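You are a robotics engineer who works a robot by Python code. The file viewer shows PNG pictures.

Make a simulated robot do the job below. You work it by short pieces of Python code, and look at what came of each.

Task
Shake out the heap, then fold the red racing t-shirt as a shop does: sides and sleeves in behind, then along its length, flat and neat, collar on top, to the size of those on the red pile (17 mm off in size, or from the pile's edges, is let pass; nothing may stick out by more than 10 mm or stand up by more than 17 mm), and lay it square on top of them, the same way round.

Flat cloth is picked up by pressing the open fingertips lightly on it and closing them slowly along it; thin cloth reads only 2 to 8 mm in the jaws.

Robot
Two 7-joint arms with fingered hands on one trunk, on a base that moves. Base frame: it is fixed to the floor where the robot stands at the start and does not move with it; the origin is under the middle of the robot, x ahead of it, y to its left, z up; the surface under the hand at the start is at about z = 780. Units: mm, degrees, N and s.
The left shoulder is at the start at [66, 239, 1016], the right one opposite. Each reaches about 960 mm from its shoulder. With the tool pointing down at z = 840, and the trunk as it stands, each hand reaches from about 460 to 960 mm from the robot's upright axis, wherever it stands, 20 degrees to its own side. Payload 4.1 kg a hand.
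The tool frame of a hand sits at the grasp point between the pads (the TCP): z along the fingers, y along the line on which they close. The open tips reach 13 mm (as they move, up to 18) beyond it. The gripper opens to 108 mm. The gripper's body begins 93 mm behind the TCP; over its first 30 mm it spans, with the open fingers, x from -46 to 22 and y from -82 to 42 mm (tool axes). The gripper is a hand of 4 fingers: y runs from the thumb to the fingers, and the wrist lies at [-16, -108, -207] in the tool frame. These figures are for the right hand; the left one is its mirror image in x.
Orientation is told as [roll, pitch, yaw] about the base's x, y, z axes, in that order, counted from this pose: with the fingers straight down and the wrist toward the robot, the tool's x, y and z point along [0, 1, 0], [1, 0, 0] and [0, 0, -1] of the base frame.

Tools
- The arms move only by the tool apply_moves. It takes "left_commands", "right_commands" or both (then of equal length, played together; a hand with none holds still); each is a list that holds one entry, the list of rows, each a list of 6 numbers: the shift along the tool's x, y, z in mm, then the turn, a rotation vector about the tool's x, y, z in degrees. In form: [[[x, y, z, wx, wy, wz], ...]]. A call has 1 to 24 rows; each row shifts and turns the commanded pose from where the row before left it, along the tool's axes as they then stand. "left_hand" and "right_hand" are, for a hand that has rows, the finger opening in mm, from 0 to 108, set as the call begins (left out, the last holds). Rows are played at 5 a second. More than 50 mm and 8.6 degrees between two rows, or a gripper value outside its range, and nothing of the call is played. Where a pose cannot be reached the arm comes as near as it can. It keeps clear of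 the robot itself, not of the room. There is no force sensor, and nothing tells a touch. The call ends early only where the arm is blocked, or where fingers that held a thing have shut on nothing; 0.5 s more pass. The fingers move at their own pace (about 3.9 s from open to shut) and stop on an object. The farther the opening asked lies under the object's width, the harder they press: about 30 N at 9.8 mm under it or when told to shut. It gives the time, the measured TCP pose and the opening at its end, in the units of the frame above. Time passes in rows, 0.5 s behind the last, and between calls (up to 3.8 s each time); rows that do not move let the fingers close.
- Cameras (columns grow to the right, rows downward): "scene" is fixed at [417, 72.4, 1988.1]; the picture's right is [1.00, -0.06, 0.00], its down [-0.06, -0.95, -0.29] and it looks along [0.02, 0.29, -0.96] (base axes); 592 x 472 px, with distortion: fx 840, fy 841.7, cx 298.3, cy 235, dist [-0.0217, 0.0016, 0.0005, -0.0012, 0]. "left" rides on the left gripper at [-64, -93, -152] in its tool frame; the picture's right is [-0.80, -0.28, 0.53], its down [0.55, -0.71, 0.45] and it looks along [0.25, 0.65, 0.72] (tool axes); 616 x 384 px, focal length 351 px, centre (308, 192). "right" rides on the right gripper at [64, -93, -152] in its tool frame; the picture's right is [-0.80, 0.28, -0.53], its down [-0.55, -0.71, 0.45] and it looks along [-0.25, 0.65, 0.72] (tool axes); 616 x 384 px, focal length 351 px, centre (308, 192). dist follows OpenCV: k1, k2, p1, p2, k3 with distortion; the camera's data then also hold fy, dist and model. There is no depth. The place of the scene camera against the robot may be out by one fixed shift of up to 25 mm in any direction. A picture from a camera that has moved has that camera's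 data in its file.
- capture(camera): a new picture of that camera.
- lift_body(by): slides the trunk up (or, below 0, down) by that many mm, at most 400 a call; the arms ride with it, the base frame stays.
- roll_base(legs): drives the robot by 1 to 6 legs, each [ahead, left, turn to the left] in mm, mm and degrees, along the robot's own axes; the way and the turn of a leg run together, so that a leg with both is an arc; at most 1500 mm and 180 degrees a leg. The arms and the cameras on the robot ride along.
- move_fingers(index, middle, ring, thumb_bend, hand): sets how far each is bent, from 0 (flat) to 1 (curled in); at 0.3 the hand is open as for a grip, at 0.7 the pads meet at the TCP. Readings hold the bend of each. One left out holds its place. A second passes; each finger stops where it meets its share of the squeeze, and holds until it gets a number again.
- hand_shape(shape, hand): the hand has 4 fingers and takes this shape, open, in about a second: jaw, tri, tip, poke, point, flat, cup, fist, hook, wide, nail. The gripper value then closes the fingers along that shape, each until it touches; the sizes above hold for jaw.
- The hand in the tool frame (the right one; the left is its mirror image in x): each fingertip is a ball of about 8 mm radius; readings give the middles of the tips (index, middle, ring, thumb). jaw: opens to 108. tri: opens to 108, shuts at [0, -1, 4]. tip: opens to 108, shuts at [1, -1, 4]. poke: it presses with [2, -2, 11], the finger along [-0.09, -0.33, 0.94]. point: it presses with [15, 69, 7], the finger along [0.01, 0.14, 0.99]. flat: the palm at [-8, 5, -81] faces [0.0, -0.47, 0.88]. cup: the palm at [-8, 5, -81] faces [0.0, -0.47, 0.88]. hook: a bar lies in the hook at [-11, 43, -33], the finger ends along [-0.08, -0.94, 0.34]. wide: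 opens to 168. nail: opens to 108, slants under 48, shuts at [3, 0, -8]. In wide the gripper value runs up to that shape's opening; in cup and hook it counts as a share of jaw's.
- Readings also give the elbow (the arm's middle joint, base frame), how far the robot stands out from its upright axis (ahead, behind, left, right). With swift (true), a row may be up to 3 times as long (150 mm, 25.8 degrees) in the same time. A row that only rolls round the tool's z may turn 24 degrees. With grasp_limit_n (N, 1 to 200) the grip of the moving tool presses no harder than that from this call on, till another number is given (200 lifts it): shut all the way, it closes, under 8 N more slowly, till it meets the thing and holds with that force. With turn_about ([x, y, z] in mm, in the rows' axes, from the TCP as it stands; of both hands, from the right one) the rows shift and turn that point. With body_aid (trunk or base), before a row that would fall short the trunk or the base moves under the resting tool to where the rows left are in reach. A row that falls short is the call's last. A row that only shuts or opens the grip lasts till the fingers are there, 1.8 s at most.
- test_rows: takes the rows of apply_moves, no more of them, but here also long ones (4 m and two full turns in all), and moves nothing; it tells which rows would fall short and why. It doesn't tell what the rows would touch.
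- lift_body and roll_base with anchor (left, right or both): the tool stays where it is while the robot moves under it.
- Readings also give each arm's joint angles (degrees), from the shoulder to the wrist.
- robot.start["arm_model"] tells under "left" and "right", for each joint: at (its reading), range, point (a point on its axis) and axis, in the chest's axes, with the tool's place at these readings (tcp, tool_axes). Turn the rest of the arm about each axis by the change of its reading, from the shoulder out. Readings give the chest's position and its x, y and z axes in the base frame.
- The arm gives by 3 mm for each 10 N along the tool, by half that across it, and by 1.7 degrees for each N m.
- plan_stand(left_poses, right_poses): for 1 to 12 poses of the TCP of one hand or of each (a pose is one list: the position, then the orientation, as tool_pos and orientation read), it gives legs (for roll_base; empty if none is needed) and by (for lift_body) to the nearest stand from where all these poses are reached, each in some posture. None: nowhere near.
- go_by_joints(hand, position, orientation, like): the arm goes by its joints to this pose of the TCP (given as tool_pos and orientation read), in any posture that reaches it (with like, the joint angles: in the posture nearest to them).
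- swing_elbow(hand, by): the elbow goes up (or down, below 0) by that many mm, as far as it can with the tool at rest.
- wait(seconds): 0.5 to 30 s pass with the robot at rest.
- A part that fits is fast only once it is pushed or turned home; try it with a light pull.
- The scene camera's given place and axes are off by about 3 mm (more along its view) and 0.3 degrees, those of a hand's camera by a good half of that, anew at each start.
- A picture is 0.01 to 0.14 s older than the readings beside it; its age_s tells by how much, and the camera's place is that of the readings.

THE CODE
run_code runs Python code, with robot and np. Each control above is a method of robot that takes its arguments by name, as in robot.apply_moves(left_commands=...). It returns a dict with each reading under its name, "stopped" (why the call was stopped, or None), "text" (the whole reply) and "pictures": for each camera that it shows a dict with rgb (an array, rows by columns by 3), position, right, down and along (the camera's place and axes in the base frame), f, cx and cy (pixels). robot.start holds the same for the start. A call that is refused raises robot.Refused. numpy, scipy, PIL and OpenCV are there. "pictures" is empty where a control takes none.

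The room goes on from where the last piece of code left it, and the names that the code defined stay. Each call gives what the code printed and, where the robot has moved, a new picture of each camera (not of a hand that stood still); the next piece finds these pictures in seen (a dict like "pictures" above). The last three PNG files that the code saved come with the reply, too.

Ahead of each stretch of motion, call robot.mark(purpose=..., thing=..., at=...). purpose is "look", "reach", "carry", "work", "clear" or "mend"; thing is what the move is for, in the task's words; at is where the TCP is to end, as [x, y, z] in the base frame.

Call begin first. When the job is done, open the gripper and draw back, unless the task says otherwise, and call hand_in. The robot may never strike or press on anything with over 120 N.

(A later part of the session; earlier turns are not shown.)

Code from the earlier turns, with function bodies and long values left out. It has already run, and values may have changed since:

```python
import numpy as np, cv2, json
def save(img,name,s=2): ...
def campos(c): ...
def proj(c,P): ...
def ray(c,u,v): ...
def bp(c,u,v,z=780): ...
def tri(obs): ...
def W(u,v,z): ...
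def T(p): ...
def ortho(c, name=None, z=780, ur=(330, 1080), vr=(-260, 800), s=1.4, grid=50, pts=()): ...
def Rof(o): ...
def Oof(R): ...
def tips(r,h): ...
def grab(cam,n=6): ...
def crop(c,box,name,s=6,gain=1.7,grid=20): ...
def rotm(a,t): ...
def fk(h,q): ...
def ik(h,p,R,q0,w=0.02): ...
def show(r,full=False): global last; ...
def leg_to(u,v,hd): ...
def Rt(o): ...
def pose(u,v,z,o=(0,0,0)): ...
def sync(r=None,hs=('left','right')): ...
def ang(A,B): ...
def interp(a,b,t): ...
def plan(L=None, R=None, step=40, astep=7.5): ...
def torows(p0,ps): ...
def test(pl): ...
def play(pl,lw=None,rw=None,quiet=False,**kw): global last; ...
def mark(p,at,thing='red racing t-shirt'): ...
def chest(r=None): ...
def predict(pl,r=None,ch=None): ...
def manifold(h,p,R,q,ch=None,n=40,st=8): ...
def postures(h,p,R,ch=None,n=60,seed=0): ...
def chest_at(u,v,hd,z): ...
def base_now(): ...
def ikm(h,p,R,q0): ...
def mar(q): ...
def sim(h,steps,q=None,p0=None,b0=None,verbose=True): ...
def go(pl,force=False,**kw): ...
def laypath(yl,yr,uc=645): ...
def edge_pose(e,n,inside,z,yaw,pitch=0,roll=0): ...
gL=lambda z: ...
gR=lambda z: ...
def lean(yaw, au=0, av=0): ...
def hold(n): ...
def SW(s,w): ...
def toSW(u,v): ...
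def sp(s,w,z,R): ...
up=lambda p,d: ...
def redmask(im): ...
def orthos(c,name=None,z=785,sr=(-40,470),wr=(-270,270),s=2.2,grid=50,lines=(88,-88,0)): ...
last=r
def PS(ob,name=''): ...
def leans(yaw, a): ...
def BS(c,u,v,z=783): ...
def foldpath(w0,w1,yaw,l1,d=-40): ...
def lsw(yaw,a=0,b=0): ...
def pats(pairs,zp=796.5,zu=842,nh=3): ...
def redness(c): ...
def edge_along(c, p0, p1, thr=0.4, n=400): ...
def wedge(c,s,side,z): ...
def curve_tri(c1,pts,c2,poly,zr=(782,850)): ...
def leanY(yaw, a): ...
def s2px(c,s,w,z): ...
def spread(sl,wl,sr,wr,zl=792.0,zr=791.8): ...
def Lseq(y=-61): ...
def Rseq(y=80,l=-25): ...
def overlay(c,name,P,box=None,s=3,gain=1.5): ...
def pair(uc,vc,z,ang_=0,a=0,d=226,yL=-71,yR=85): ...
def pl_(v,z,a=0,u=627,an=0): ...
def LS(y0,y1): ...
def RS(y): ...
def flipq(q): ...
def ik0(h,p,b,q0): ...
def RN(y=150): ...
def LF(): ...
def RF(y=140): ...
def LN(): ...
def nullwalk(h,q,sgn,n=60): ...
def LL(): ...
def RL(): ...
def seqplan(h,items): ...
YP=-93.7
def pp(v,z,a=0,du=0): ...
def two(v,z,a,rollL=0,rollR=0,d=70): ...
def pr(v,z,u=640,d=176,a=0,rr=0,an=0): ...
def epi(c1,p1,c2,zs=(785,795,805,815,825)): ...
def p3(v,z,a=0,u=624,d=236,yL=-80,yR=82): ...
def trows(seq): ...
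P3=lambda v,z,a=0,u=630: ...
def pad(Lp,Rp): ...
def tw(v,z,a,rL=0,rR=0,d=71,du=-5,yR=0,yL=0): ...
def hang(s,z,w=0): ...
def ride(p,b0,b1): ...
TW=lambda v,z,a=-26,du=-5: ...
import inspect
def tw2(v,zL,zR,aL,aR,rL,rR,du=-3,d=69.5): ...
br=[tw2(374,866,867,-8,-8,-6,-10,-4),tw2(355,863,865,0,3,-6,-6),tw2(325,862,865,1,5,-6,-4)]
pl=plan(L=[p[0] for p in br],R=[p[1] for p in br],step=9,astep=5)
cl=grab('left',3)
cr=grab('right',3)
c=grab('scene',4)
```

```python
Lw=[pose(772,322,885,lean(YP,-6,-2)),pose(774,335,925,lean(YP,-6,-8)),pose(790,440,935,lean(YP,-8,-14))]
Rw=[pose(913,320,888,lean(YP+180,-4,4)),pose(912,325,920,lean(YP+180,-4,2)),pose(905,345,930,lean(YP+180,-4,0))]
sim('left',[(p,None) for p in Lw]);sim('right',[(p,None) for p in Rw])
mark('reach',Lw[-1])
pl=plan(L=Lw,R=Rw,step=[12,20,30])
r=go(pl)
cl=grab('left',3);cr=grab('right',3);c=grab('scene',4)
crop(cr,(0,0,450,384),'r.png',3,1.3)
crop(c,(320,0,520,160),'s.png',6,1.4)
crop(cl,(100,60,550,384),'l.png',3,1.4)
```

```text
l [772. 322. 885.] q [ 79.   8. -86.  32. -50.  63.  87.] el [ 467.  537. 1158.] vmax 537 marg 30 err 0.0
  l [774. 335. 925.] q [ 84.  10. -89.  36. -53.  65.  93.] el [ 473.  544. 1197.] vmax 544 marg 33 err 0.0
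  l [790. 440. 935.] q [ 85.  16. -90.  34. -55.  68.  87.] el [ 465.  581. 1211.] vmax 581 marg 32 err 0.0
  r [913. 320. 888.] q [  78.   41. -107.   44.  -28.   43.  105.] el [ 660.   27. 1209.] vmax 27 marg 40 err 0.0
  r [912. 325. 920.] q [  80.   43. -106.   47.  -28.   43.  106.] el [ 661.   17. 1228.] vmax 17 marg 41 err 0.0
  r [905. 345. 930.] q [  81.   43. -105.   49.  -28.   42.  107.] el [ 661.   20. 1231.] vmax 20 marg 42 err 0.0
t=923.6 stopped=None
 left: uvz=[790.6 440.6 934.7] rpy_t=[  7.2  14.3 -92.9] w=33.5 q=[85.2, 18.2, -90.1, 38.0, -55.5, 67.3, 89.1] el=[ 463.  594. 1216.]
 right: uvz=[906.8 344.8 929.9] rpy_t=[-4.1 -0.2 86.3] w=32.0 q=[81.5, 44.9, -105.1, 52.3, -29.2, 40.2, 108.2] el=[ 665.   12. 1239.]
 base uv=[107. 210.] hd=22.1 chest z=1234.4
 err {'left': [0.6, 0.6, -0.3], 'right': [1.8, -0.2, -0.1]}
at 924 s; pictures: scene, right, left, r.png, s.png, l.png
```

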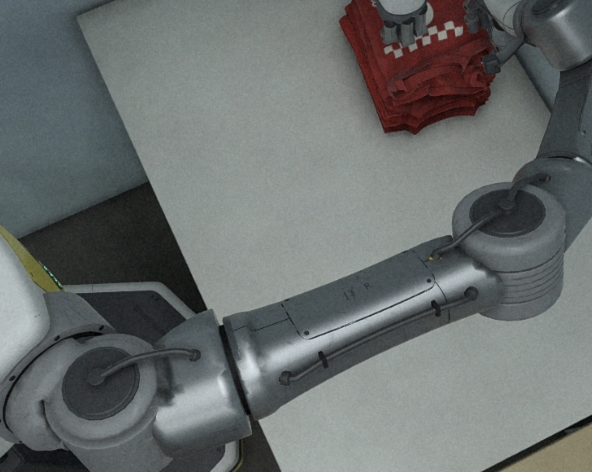

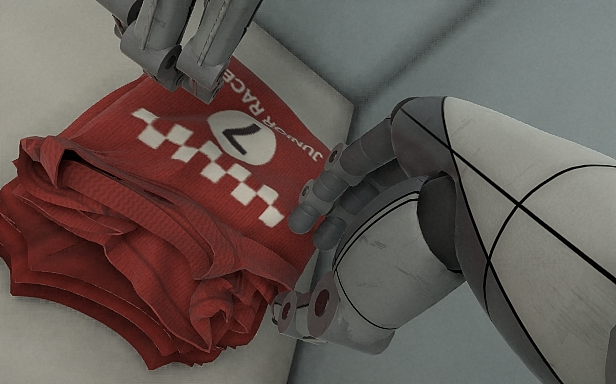

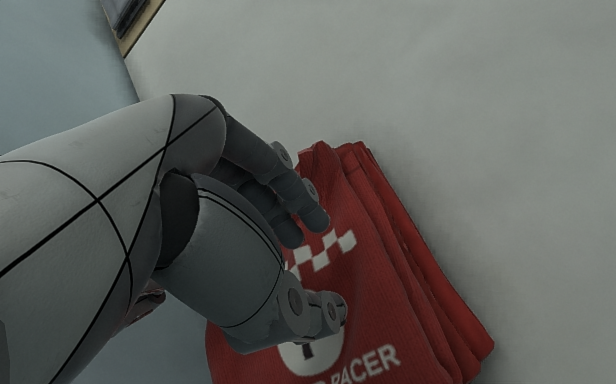

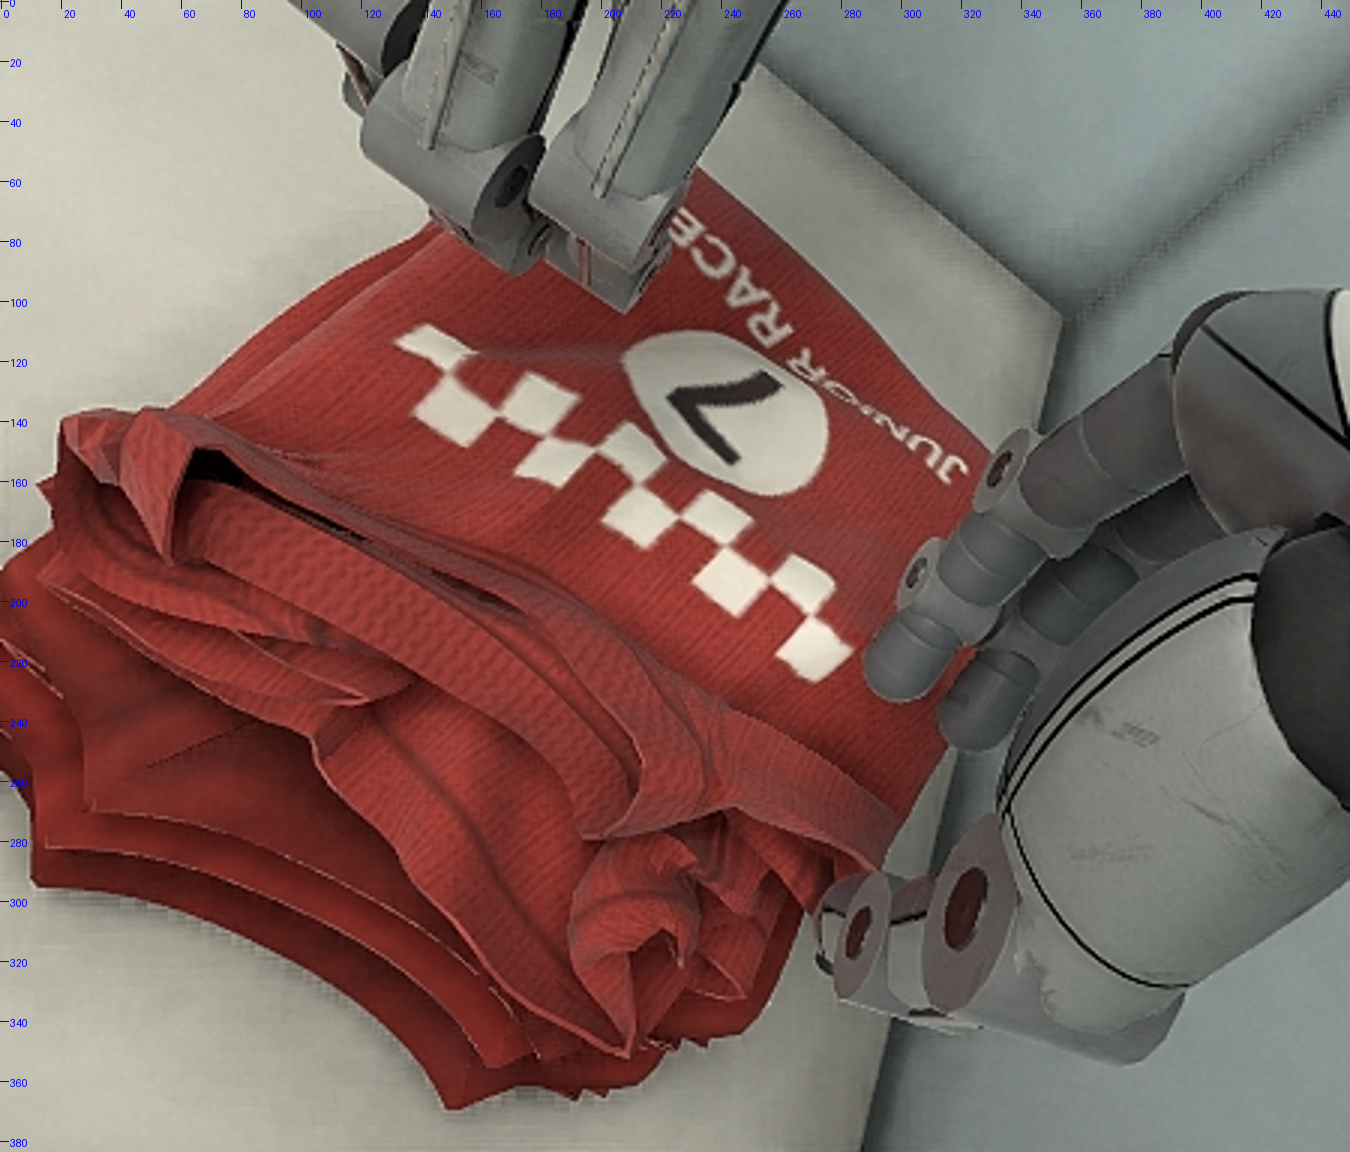

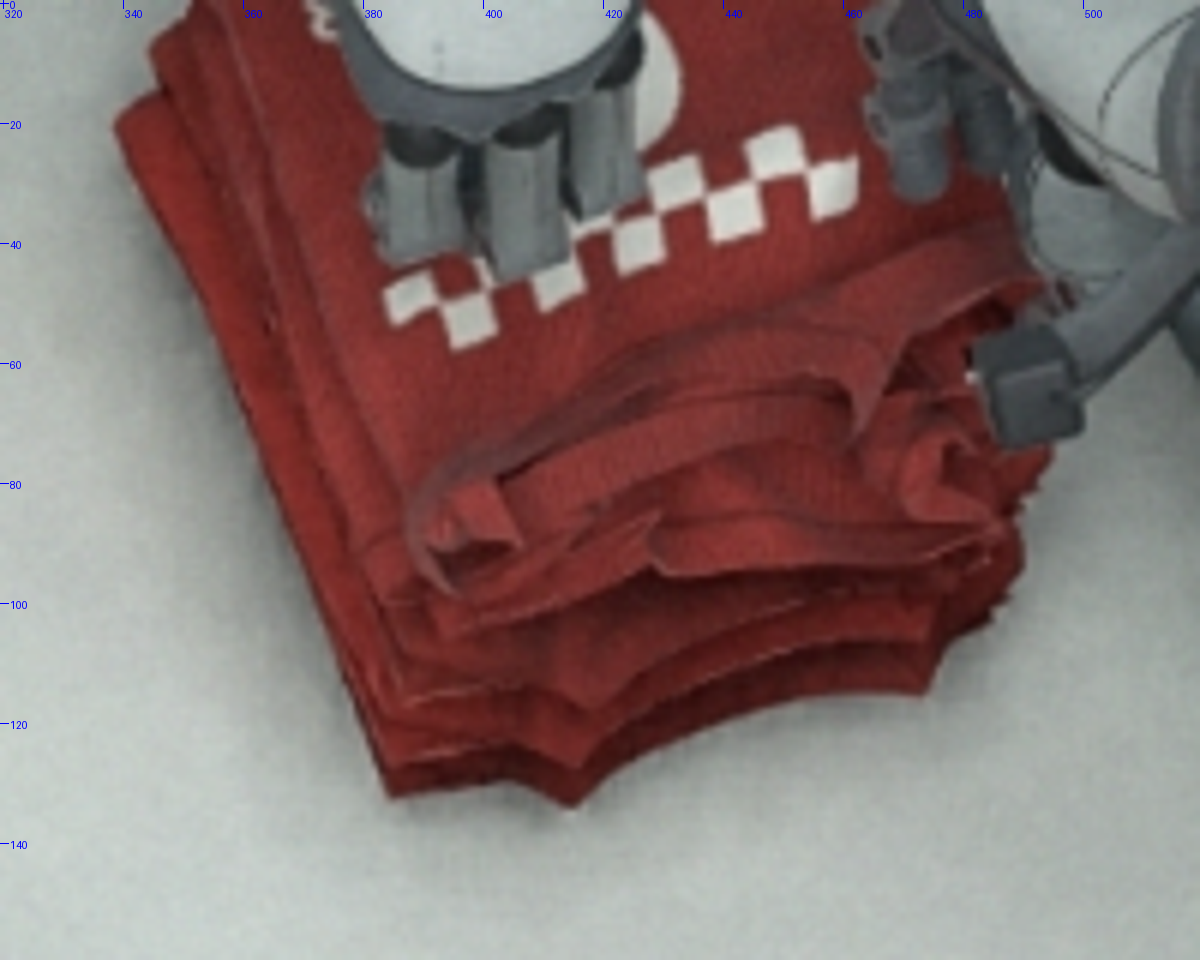

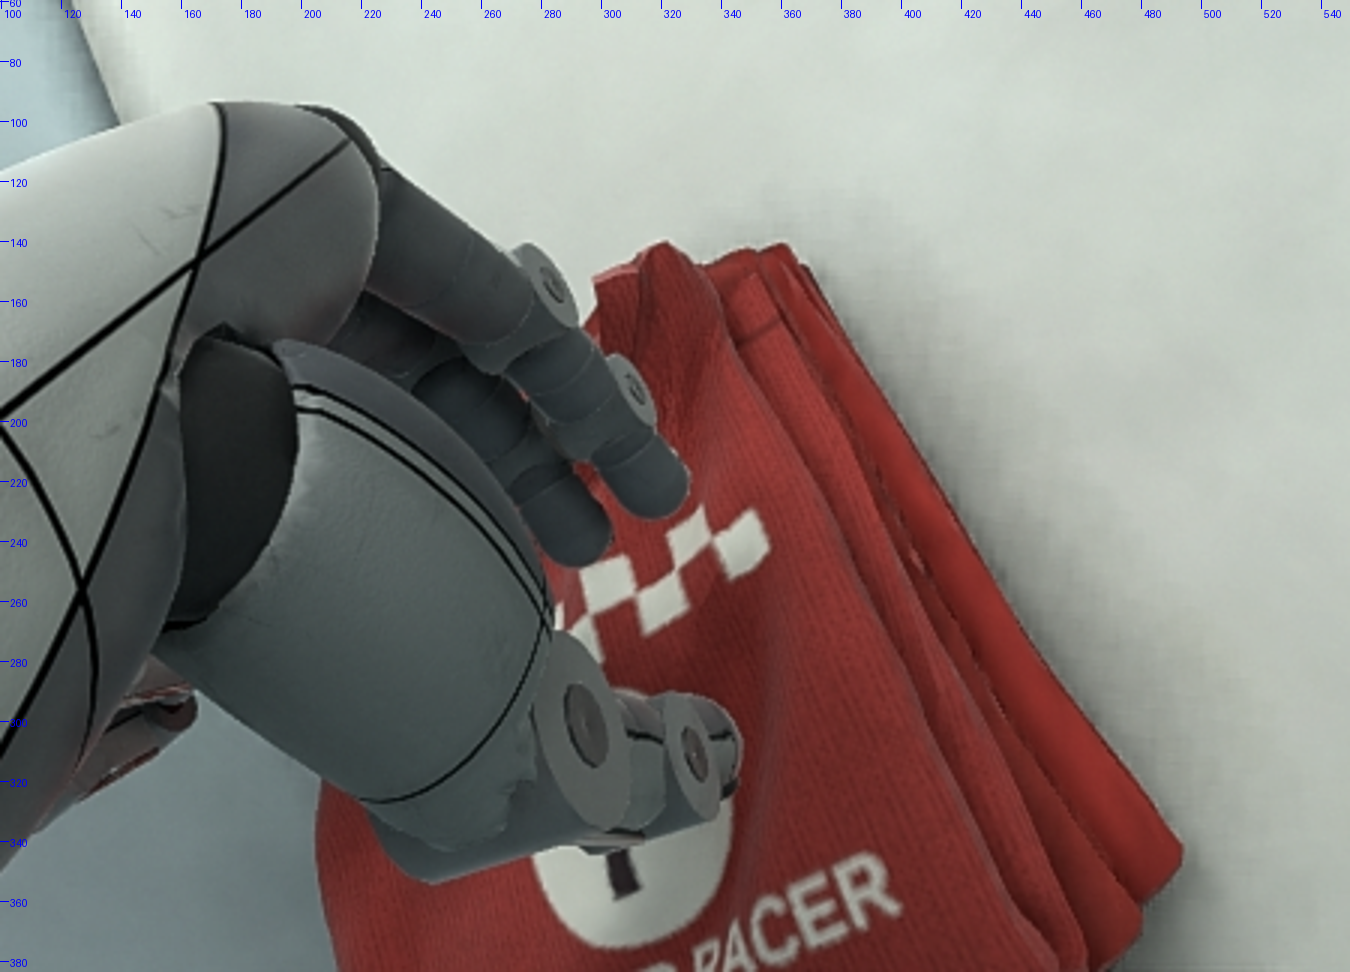

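```python
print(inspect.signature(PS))
for nm,pts in dict(nearTip=[(c,405,90),(cr,56,187)],farTip=[(c,461,73),(cr,194,278)],curlTop=[(c,478,73),(cr,229,286)],hemFar=[(c,487,88),(cr,209,351)],farSh=[(c,495,48),(cr,293,290)],hemMid=[(c,430,95),(cr,106,254)],
   band1=[(c,462,26),(cr,284,217)],bandN=[(c,383,49),(cr,131,113),(cl,356,240)]).items():
    PS(pts,nm)
ortho(c,'os.png',z=855,ur=(720,1000),vr=(260,560),s=3.8,grid=20)
ortho(cr,'or.png',z=855,ur=(720,1000),vr=(260,560),s=3.8,grid=20)
ortho(cl,'ol.png',z=850,ur=(720,1000),vr=(260,560),s=3.8,grid=20)
```

```text
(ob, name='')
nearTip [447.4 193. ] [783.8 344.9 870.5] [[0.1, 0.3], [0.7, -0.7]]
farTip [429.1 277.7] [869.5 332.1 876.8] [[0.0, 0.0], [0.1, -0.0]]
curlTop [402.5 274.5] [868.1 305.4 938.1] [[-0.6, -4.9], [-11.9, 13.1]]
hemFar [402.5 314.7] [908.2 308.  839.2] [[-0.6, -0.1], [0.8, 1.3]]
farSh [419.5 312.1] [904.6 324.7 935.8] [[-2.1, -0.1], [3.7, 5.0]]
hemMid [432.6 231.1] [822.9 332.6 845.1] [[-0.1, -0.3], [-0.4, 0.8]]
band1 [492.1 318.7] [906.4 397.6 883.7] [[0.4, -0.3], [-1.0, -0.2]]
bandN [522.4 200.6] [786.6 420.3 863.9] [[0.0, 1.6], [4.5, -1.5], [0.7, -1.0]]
at 924 s; pictures: os.png, or.png, ol.png
```

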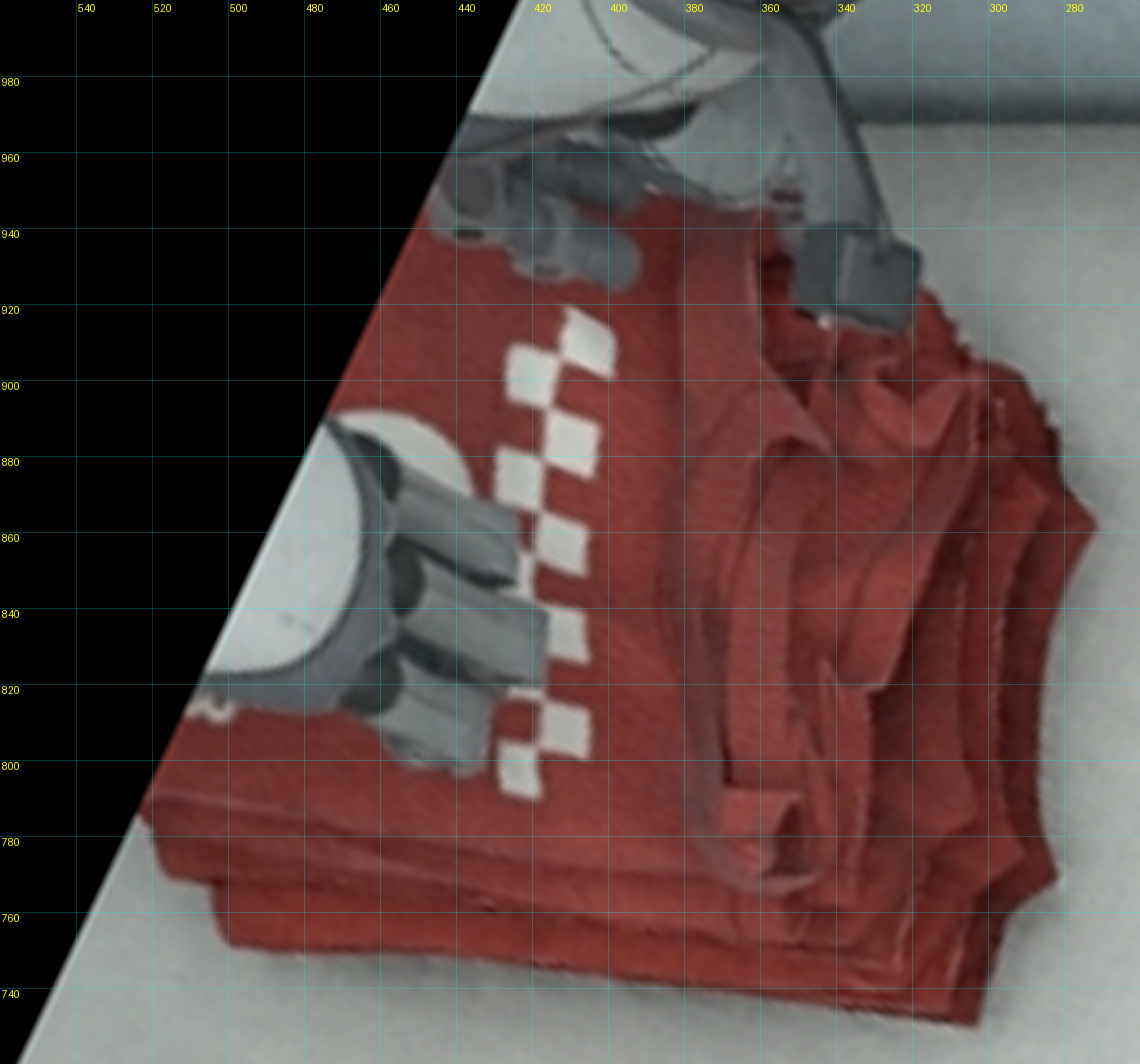

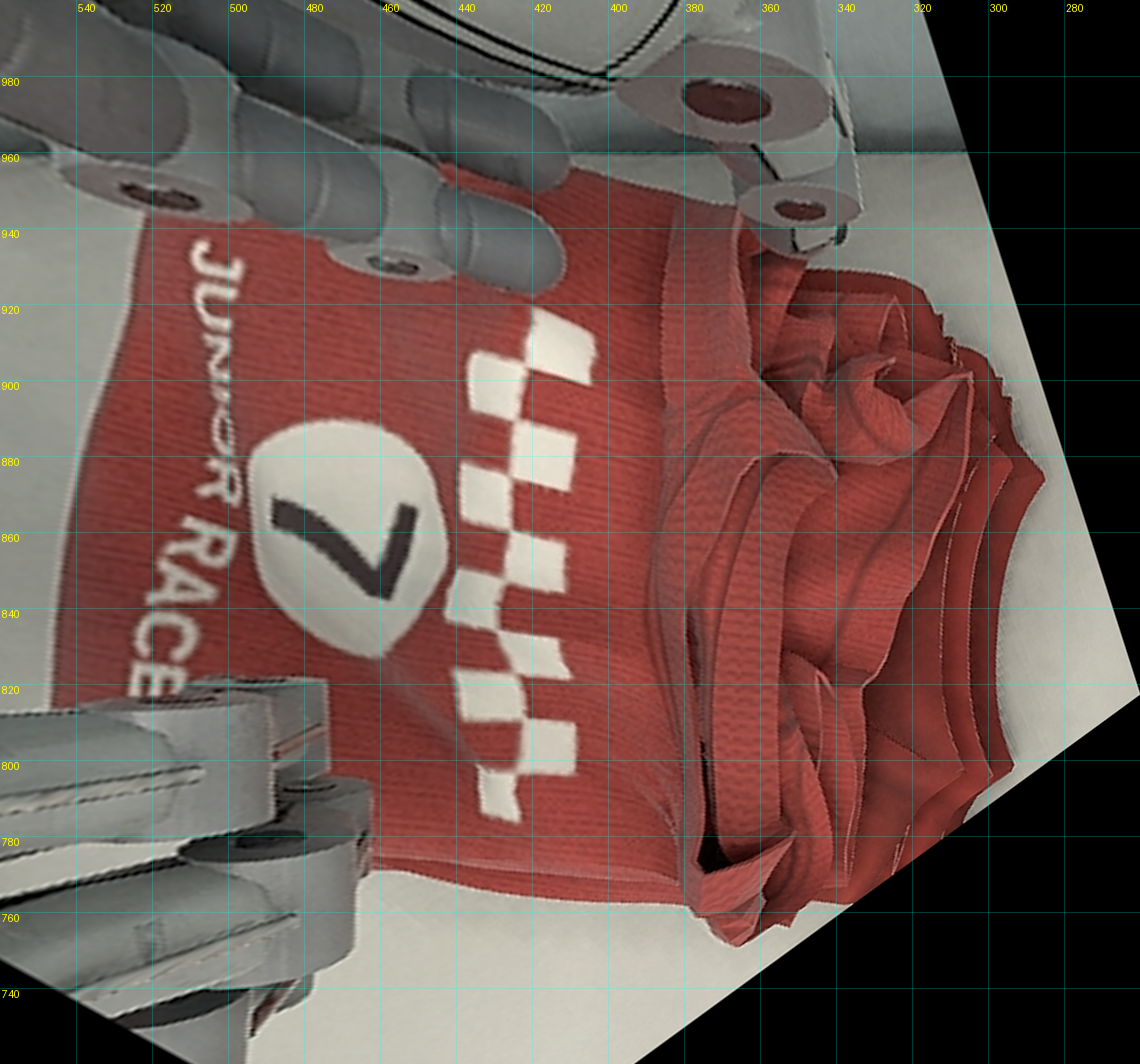

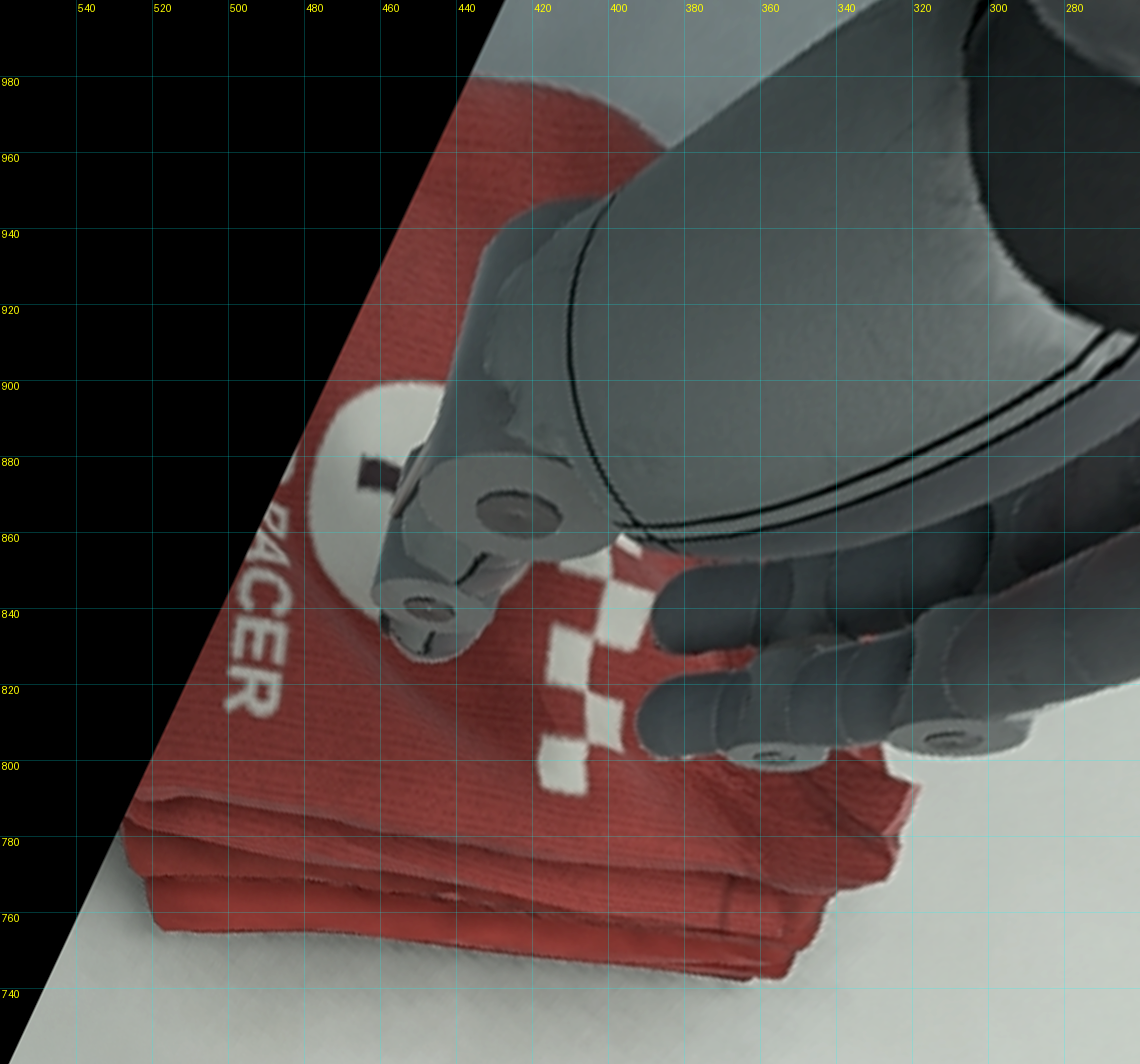

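```python
cr=grab('right',8)
crop(cr,(150,230,310,384),'r.png',8,1.7)
crop(cr,(0,120,170,300),'r2.png',7,1.7)
c=grab('scene',10)
crop(c,(430,30,510,120),'s.png',12,1.7)
```

```text
at 924 s; pictures: r.png, r2.png, s.png
```

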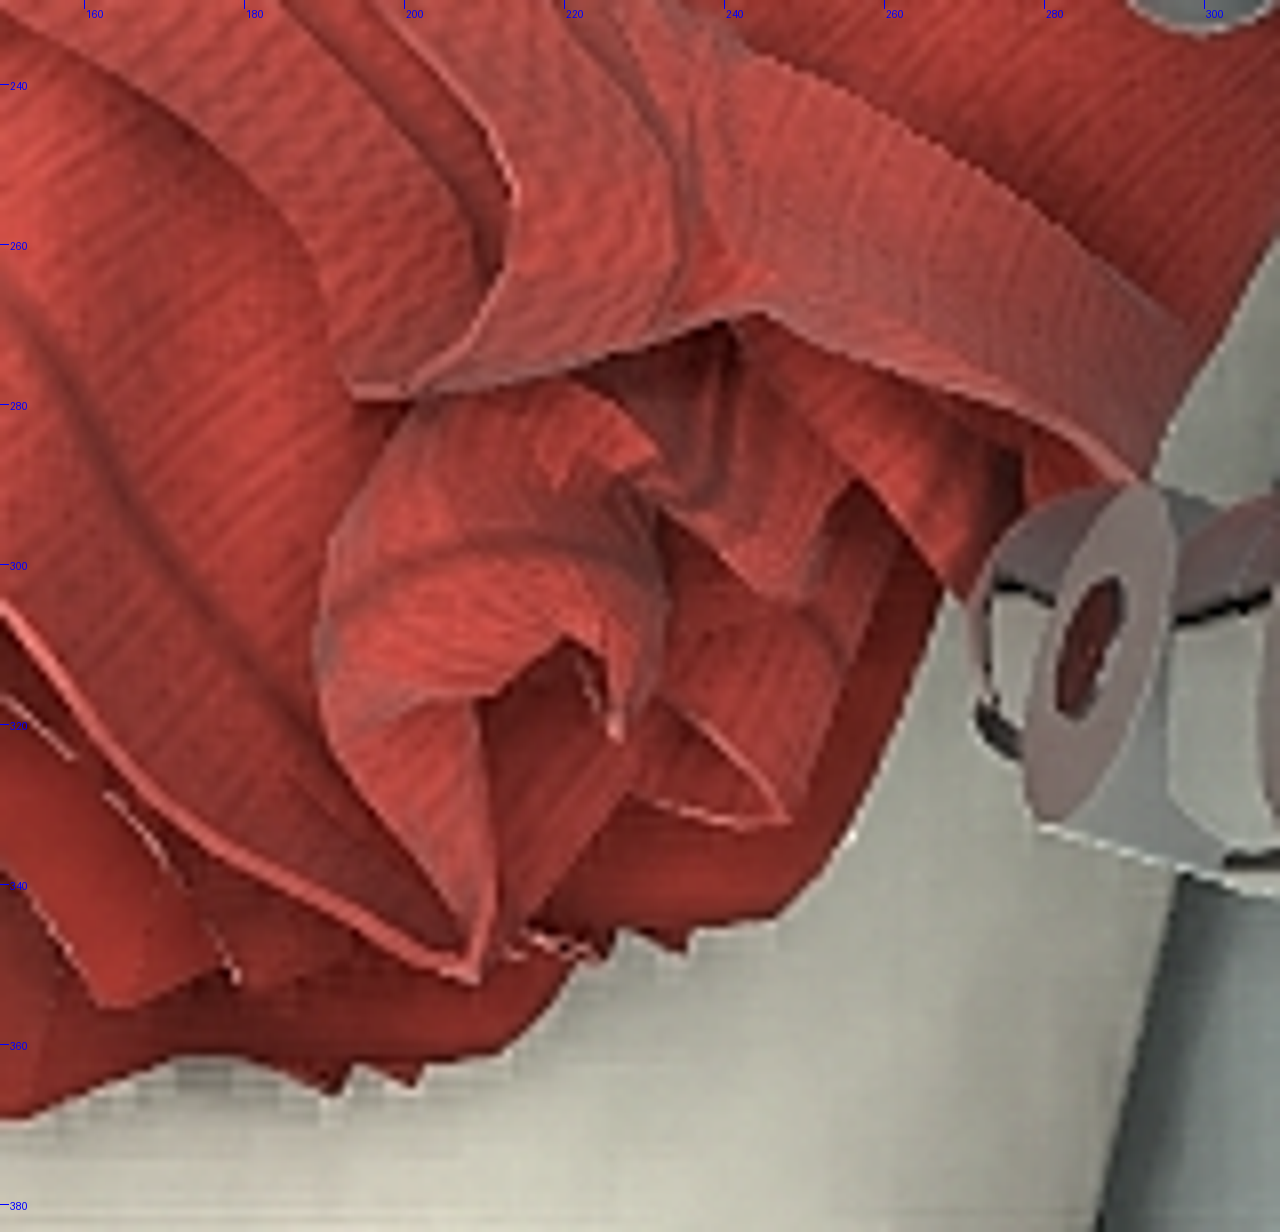

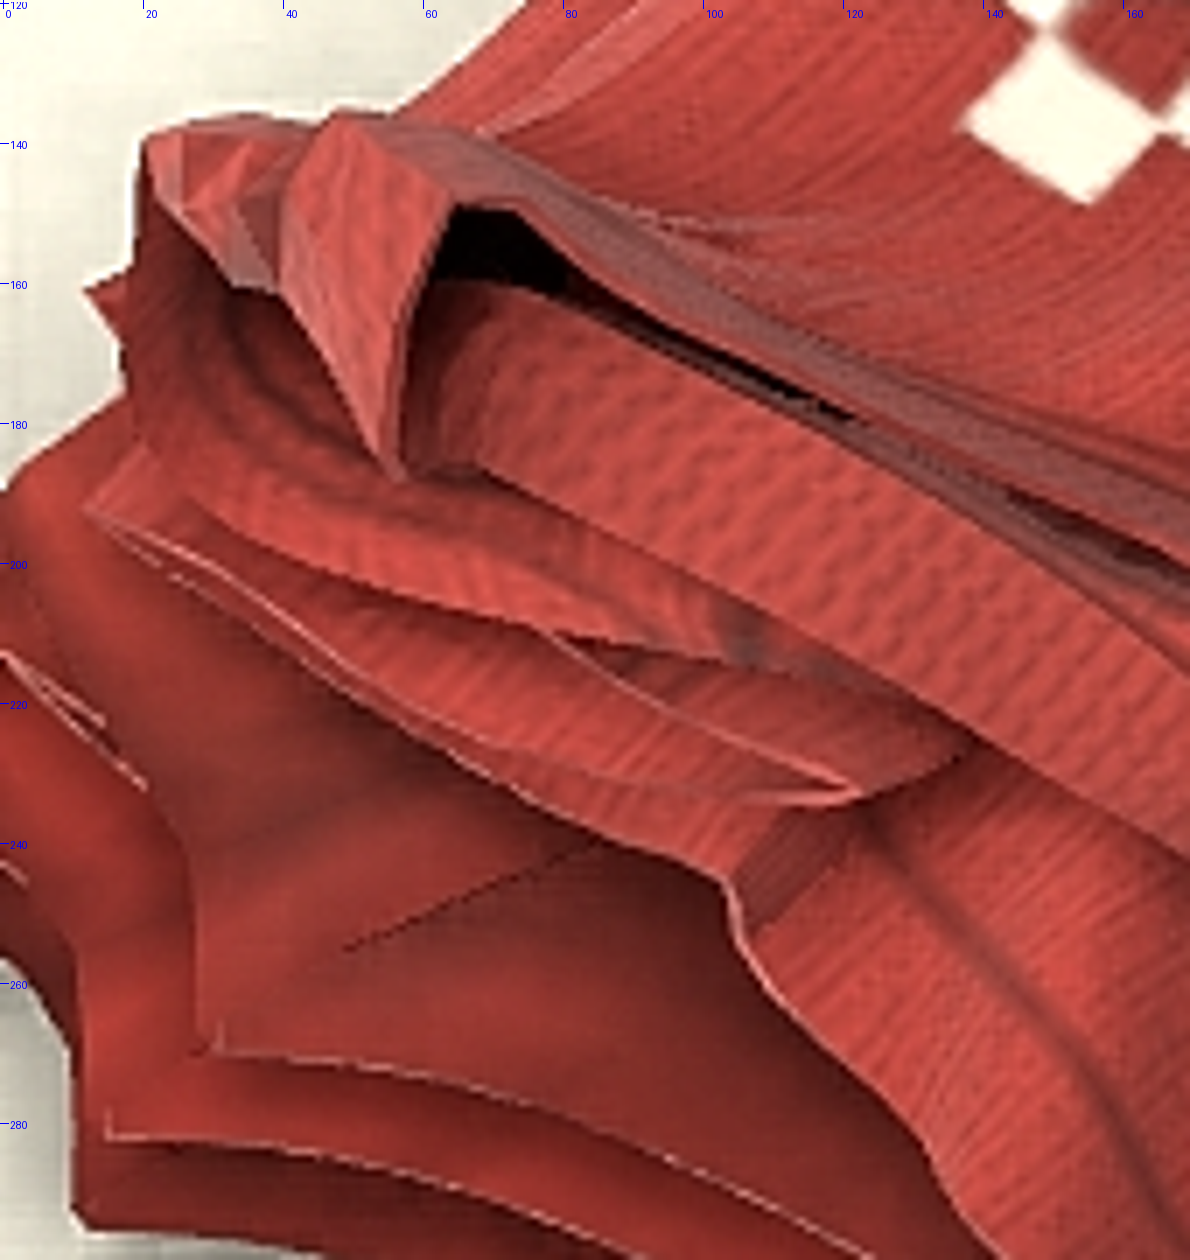

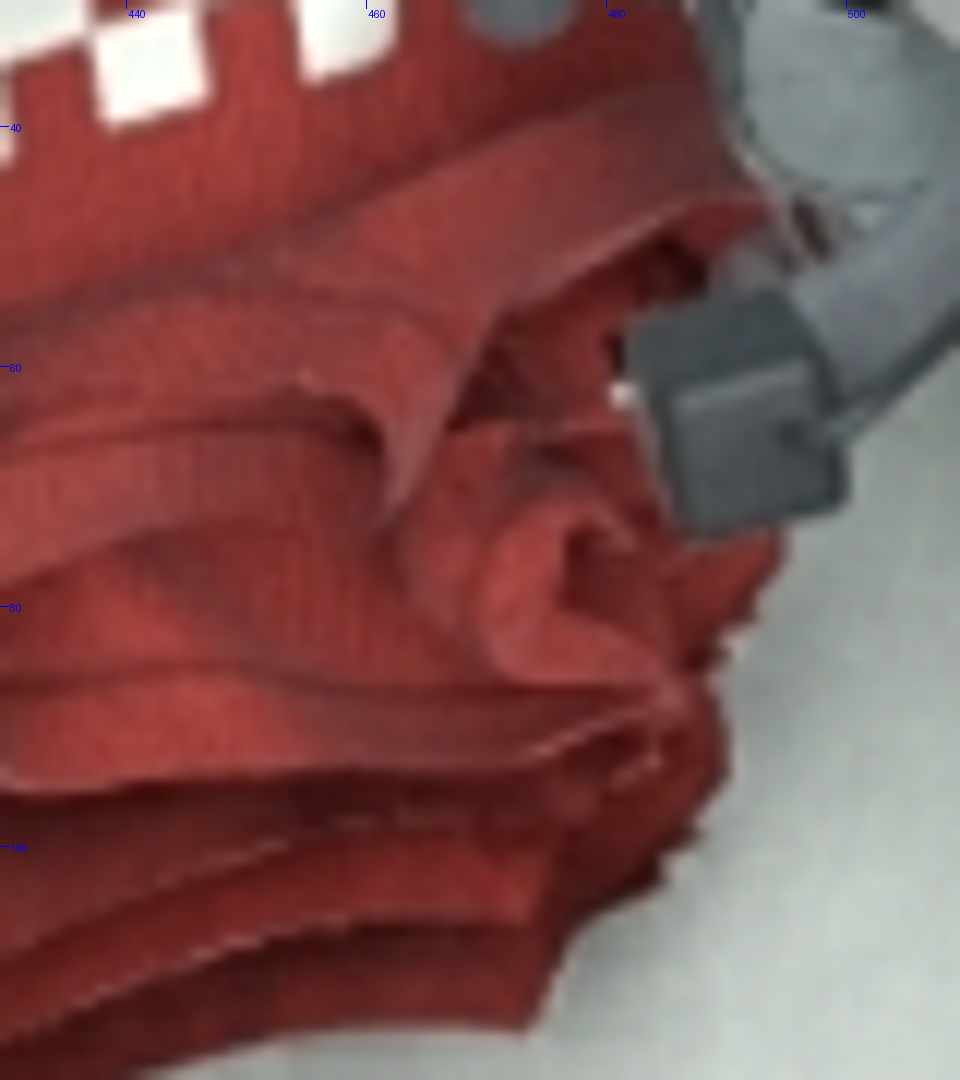

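```python
YL=YP-3
L1=[pose(802,468,900,lean(YL,-5,-4)),pose(802,468,858,lean(YL,-5,-1))]
L2=[pose(789,468,858,lean(YL+3,-5,-1))]
R1=[pose(887,311,895,lean(YP+180,0,4)),pose(886,310,859,lean(YP+180,2,4))]
R2=[pose(882,310,859,lean(YP+180,2,4))]
sim('left',[(p,None) for p in L1+L2]);sim('right',[(p,None) for p in R1+R2])
trows(list(zip(L1+L2,R1+R2)))
def tipsat(p,h,w):
    t=np.array([[9,8+w*53/108,4],[-10,8+w*54/108,4],[-28,8+w*54/108,0],[1-8*w/108,-9-w*52/108,3-w/108]],float)
    if h=='left': t[:,0]*=-1
    return np.array([T(p[0]+p[1]@x) for x in t]).round(0)
print(tipsat(L1[-1],'left',70));print(tipsat(R1[-1],'right',20))
```

```text
l [802. 468. 900.] q [  85.    7. -147.   13.   15.   77.   62.] el [ 468.  544. 1172.] vmax 544 marg 0 err 7.3
  l [802. 468. 858.] q [  81.    7. -147.   14.   18.   74.   58.] el [ 461.  548. 1148.] vmax 548 marg 0 err 16.6
  l [789. 468. 858.] q [  80.    7. -147.   14.   19.   74.   60.] el [ 460.  550. 1145.] vmax 550 marg 0 err 2.8
  r [887. 311. 895.] q [  79.   44. -107.   50.  -29.   44.  108.] el [ 660.    7. 1222.] vmax 7 marg 40 err 0.0
  r [886. 310. 859.] q [  75.   41. -107.   44.  -27.   46.  105.] el [ 657.   20. 1192.] vmax 20 marg 40 err 0.0
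  r [882. 310. 859.] q [  76.   41. -107.   46.  -27.   45.  106.] el [ 658.   17. 1194.] vmax 17 marg 40 err 0.0
left hand would fall short: row 1, 2 (row 1: the arm is stretched; short by 10.0 mm and 2.0 degrees; another posture of the arm reaches the last pose; with body_aid the robot looks for a place from which the rows are in reach)
left fingertips at the last pose, as now bent (base frame): [[557.0, 704.0, 852.0], [575.0, 710.0, 854.0], [591.0, 715.0, 859.0], [551.0, 755.0, 855.0]]
right fingertips at the last pose, as now bent (base frame): [[686.0, 639.0, 852.0], [705.0, 644.0, 852.0], [720.0, 651.0, 856.0], [713.0, 596.0, 858.0]]
[[789. 427. 852.]
 [807. 424. 854.]
 [825. 422. 859.]
 [811. 510. 857.]]
[[878. 328. 854.]
 [897. 327. 853.]
 [915. 326. 857.]
 [885. 291. 858.]]
at 924 s; pictures: scene
```

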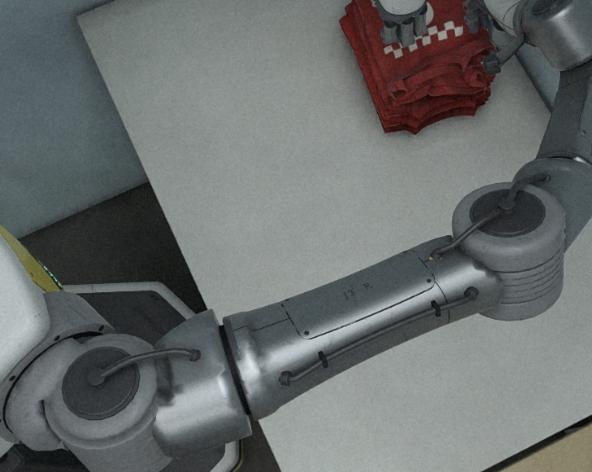

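```python
for YL in (-75,-68):
    L1=[pose(806,470,900,lean(YL,-4,-3)),pose(806,470,859,lean(YL,-4,-2))]
    L2=[pose(793,470,859,lean(YL+3,-4,-2))]
    sim('left',[(p,None) for p in L1+L2]);print(tipsat(L1[-1],'left',70))
```

```text
l [806. 470. 900.] q [ 77.  17. -85.  26. -48.  64.  91.] el [ 451.  595. 1164.] vmax 595 marg 24 err 0.0
  l [806. 470. 859.] q [ 74.  12. -85.  17. -45.  65.  84.] el [ 452.  567. 1135.] vmax 567 marg 15 err 0.0
  l [793. 470. 859.] q [ 73.  19. -85.  31. -48.  58.  93.] el [ 438.  611. 1141.] vmax 611 marg 29 err 0.0
[[809. 427. 854.]
 [827. 431. 855.]
 [844. 436. 860.]
 [799. 512. 858.]]
  l [806. 470. 900.] q [ 77.  21. -85.  34. -50.  56. 100.] el [ 442.  619. 1168.] vmax 619 marg 32 err 0.0
  l [806. 470. 859.] q [ 73.  17. -85.  28. -48.  56.  95.] el [ 442.  600. 1139.] vmax 600 marg 26 err 0.0
  l [793. 470. 859.] q [ 73.  22. -85.  38. -51.  51. 102.] el [ 430.  631. 1144.] vmax 631 marg 36 err 0.0
[[814. 428. 854.]
 [832. 434. 856.]
 [848. 441. 861.]
 [794. 511. 857.]]
at 924 s; pictures: none, as the robot has not moved
```

```python
YL=-74
L1=[pose(805,469,895,lean(YL,-4,-2)),pose(805,469,857,lean(YL,-3,-0.5)),pose(792,469,857,lean(YL+3,-3,-0.5))]
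R1=[pose(887,311,895,lean(YP+180,0,4)),pose(886,310,859,lean(YP+180,2,4)),pose(882,310,859,lean(YP+180,2,4))]
mark('work',L1[-1])
pl=plan(L=L1,R=R1,step=[12,8,4],astep=5)
print(len(pl['left']))
r=go(pl,lw=70,rw=20)
cl=grab('left',3);cr=grab('right',3);c=grab('scene',4)
crop(cr,(0,0,450,384),'r.png',3,1.3)
ortho(c,'os.png',z=850,ur=(720,1000),vr=(260,560),s=3.8,grid=20)
crop(cl,(100,60,616,384),'l.png',2.5,1.4)
```

```text
14
t=926.9 stopped=None
 left: uvz=[793.8 468.9 860.8] rpy_t=[  3.5  -1.  -70.9] w=61.6 q=[72.7, 20.5, -83.6, 34.9, -48.8, 56.5, 94.8] el=[ 435.  625. 1141.]
 right: uvz=[884.2 310.2 861.7] rpy_t=[ 1.7  3.9 86.4] w=19.1 q=[76.1, 43.4, -106.4, 49.1, -28.2, 43.7, 106.7] el=[ 661.    9. 1202.]
 base uv=[107. 210.] hd=22.1 chest z=1234.4
 err {'left': [1.8, -0.1, 3.8], 'right': [2.2, 0.2, 2.7]}
at 933 s; pictures: scene, right, left, r.png, os.png, l.png
```

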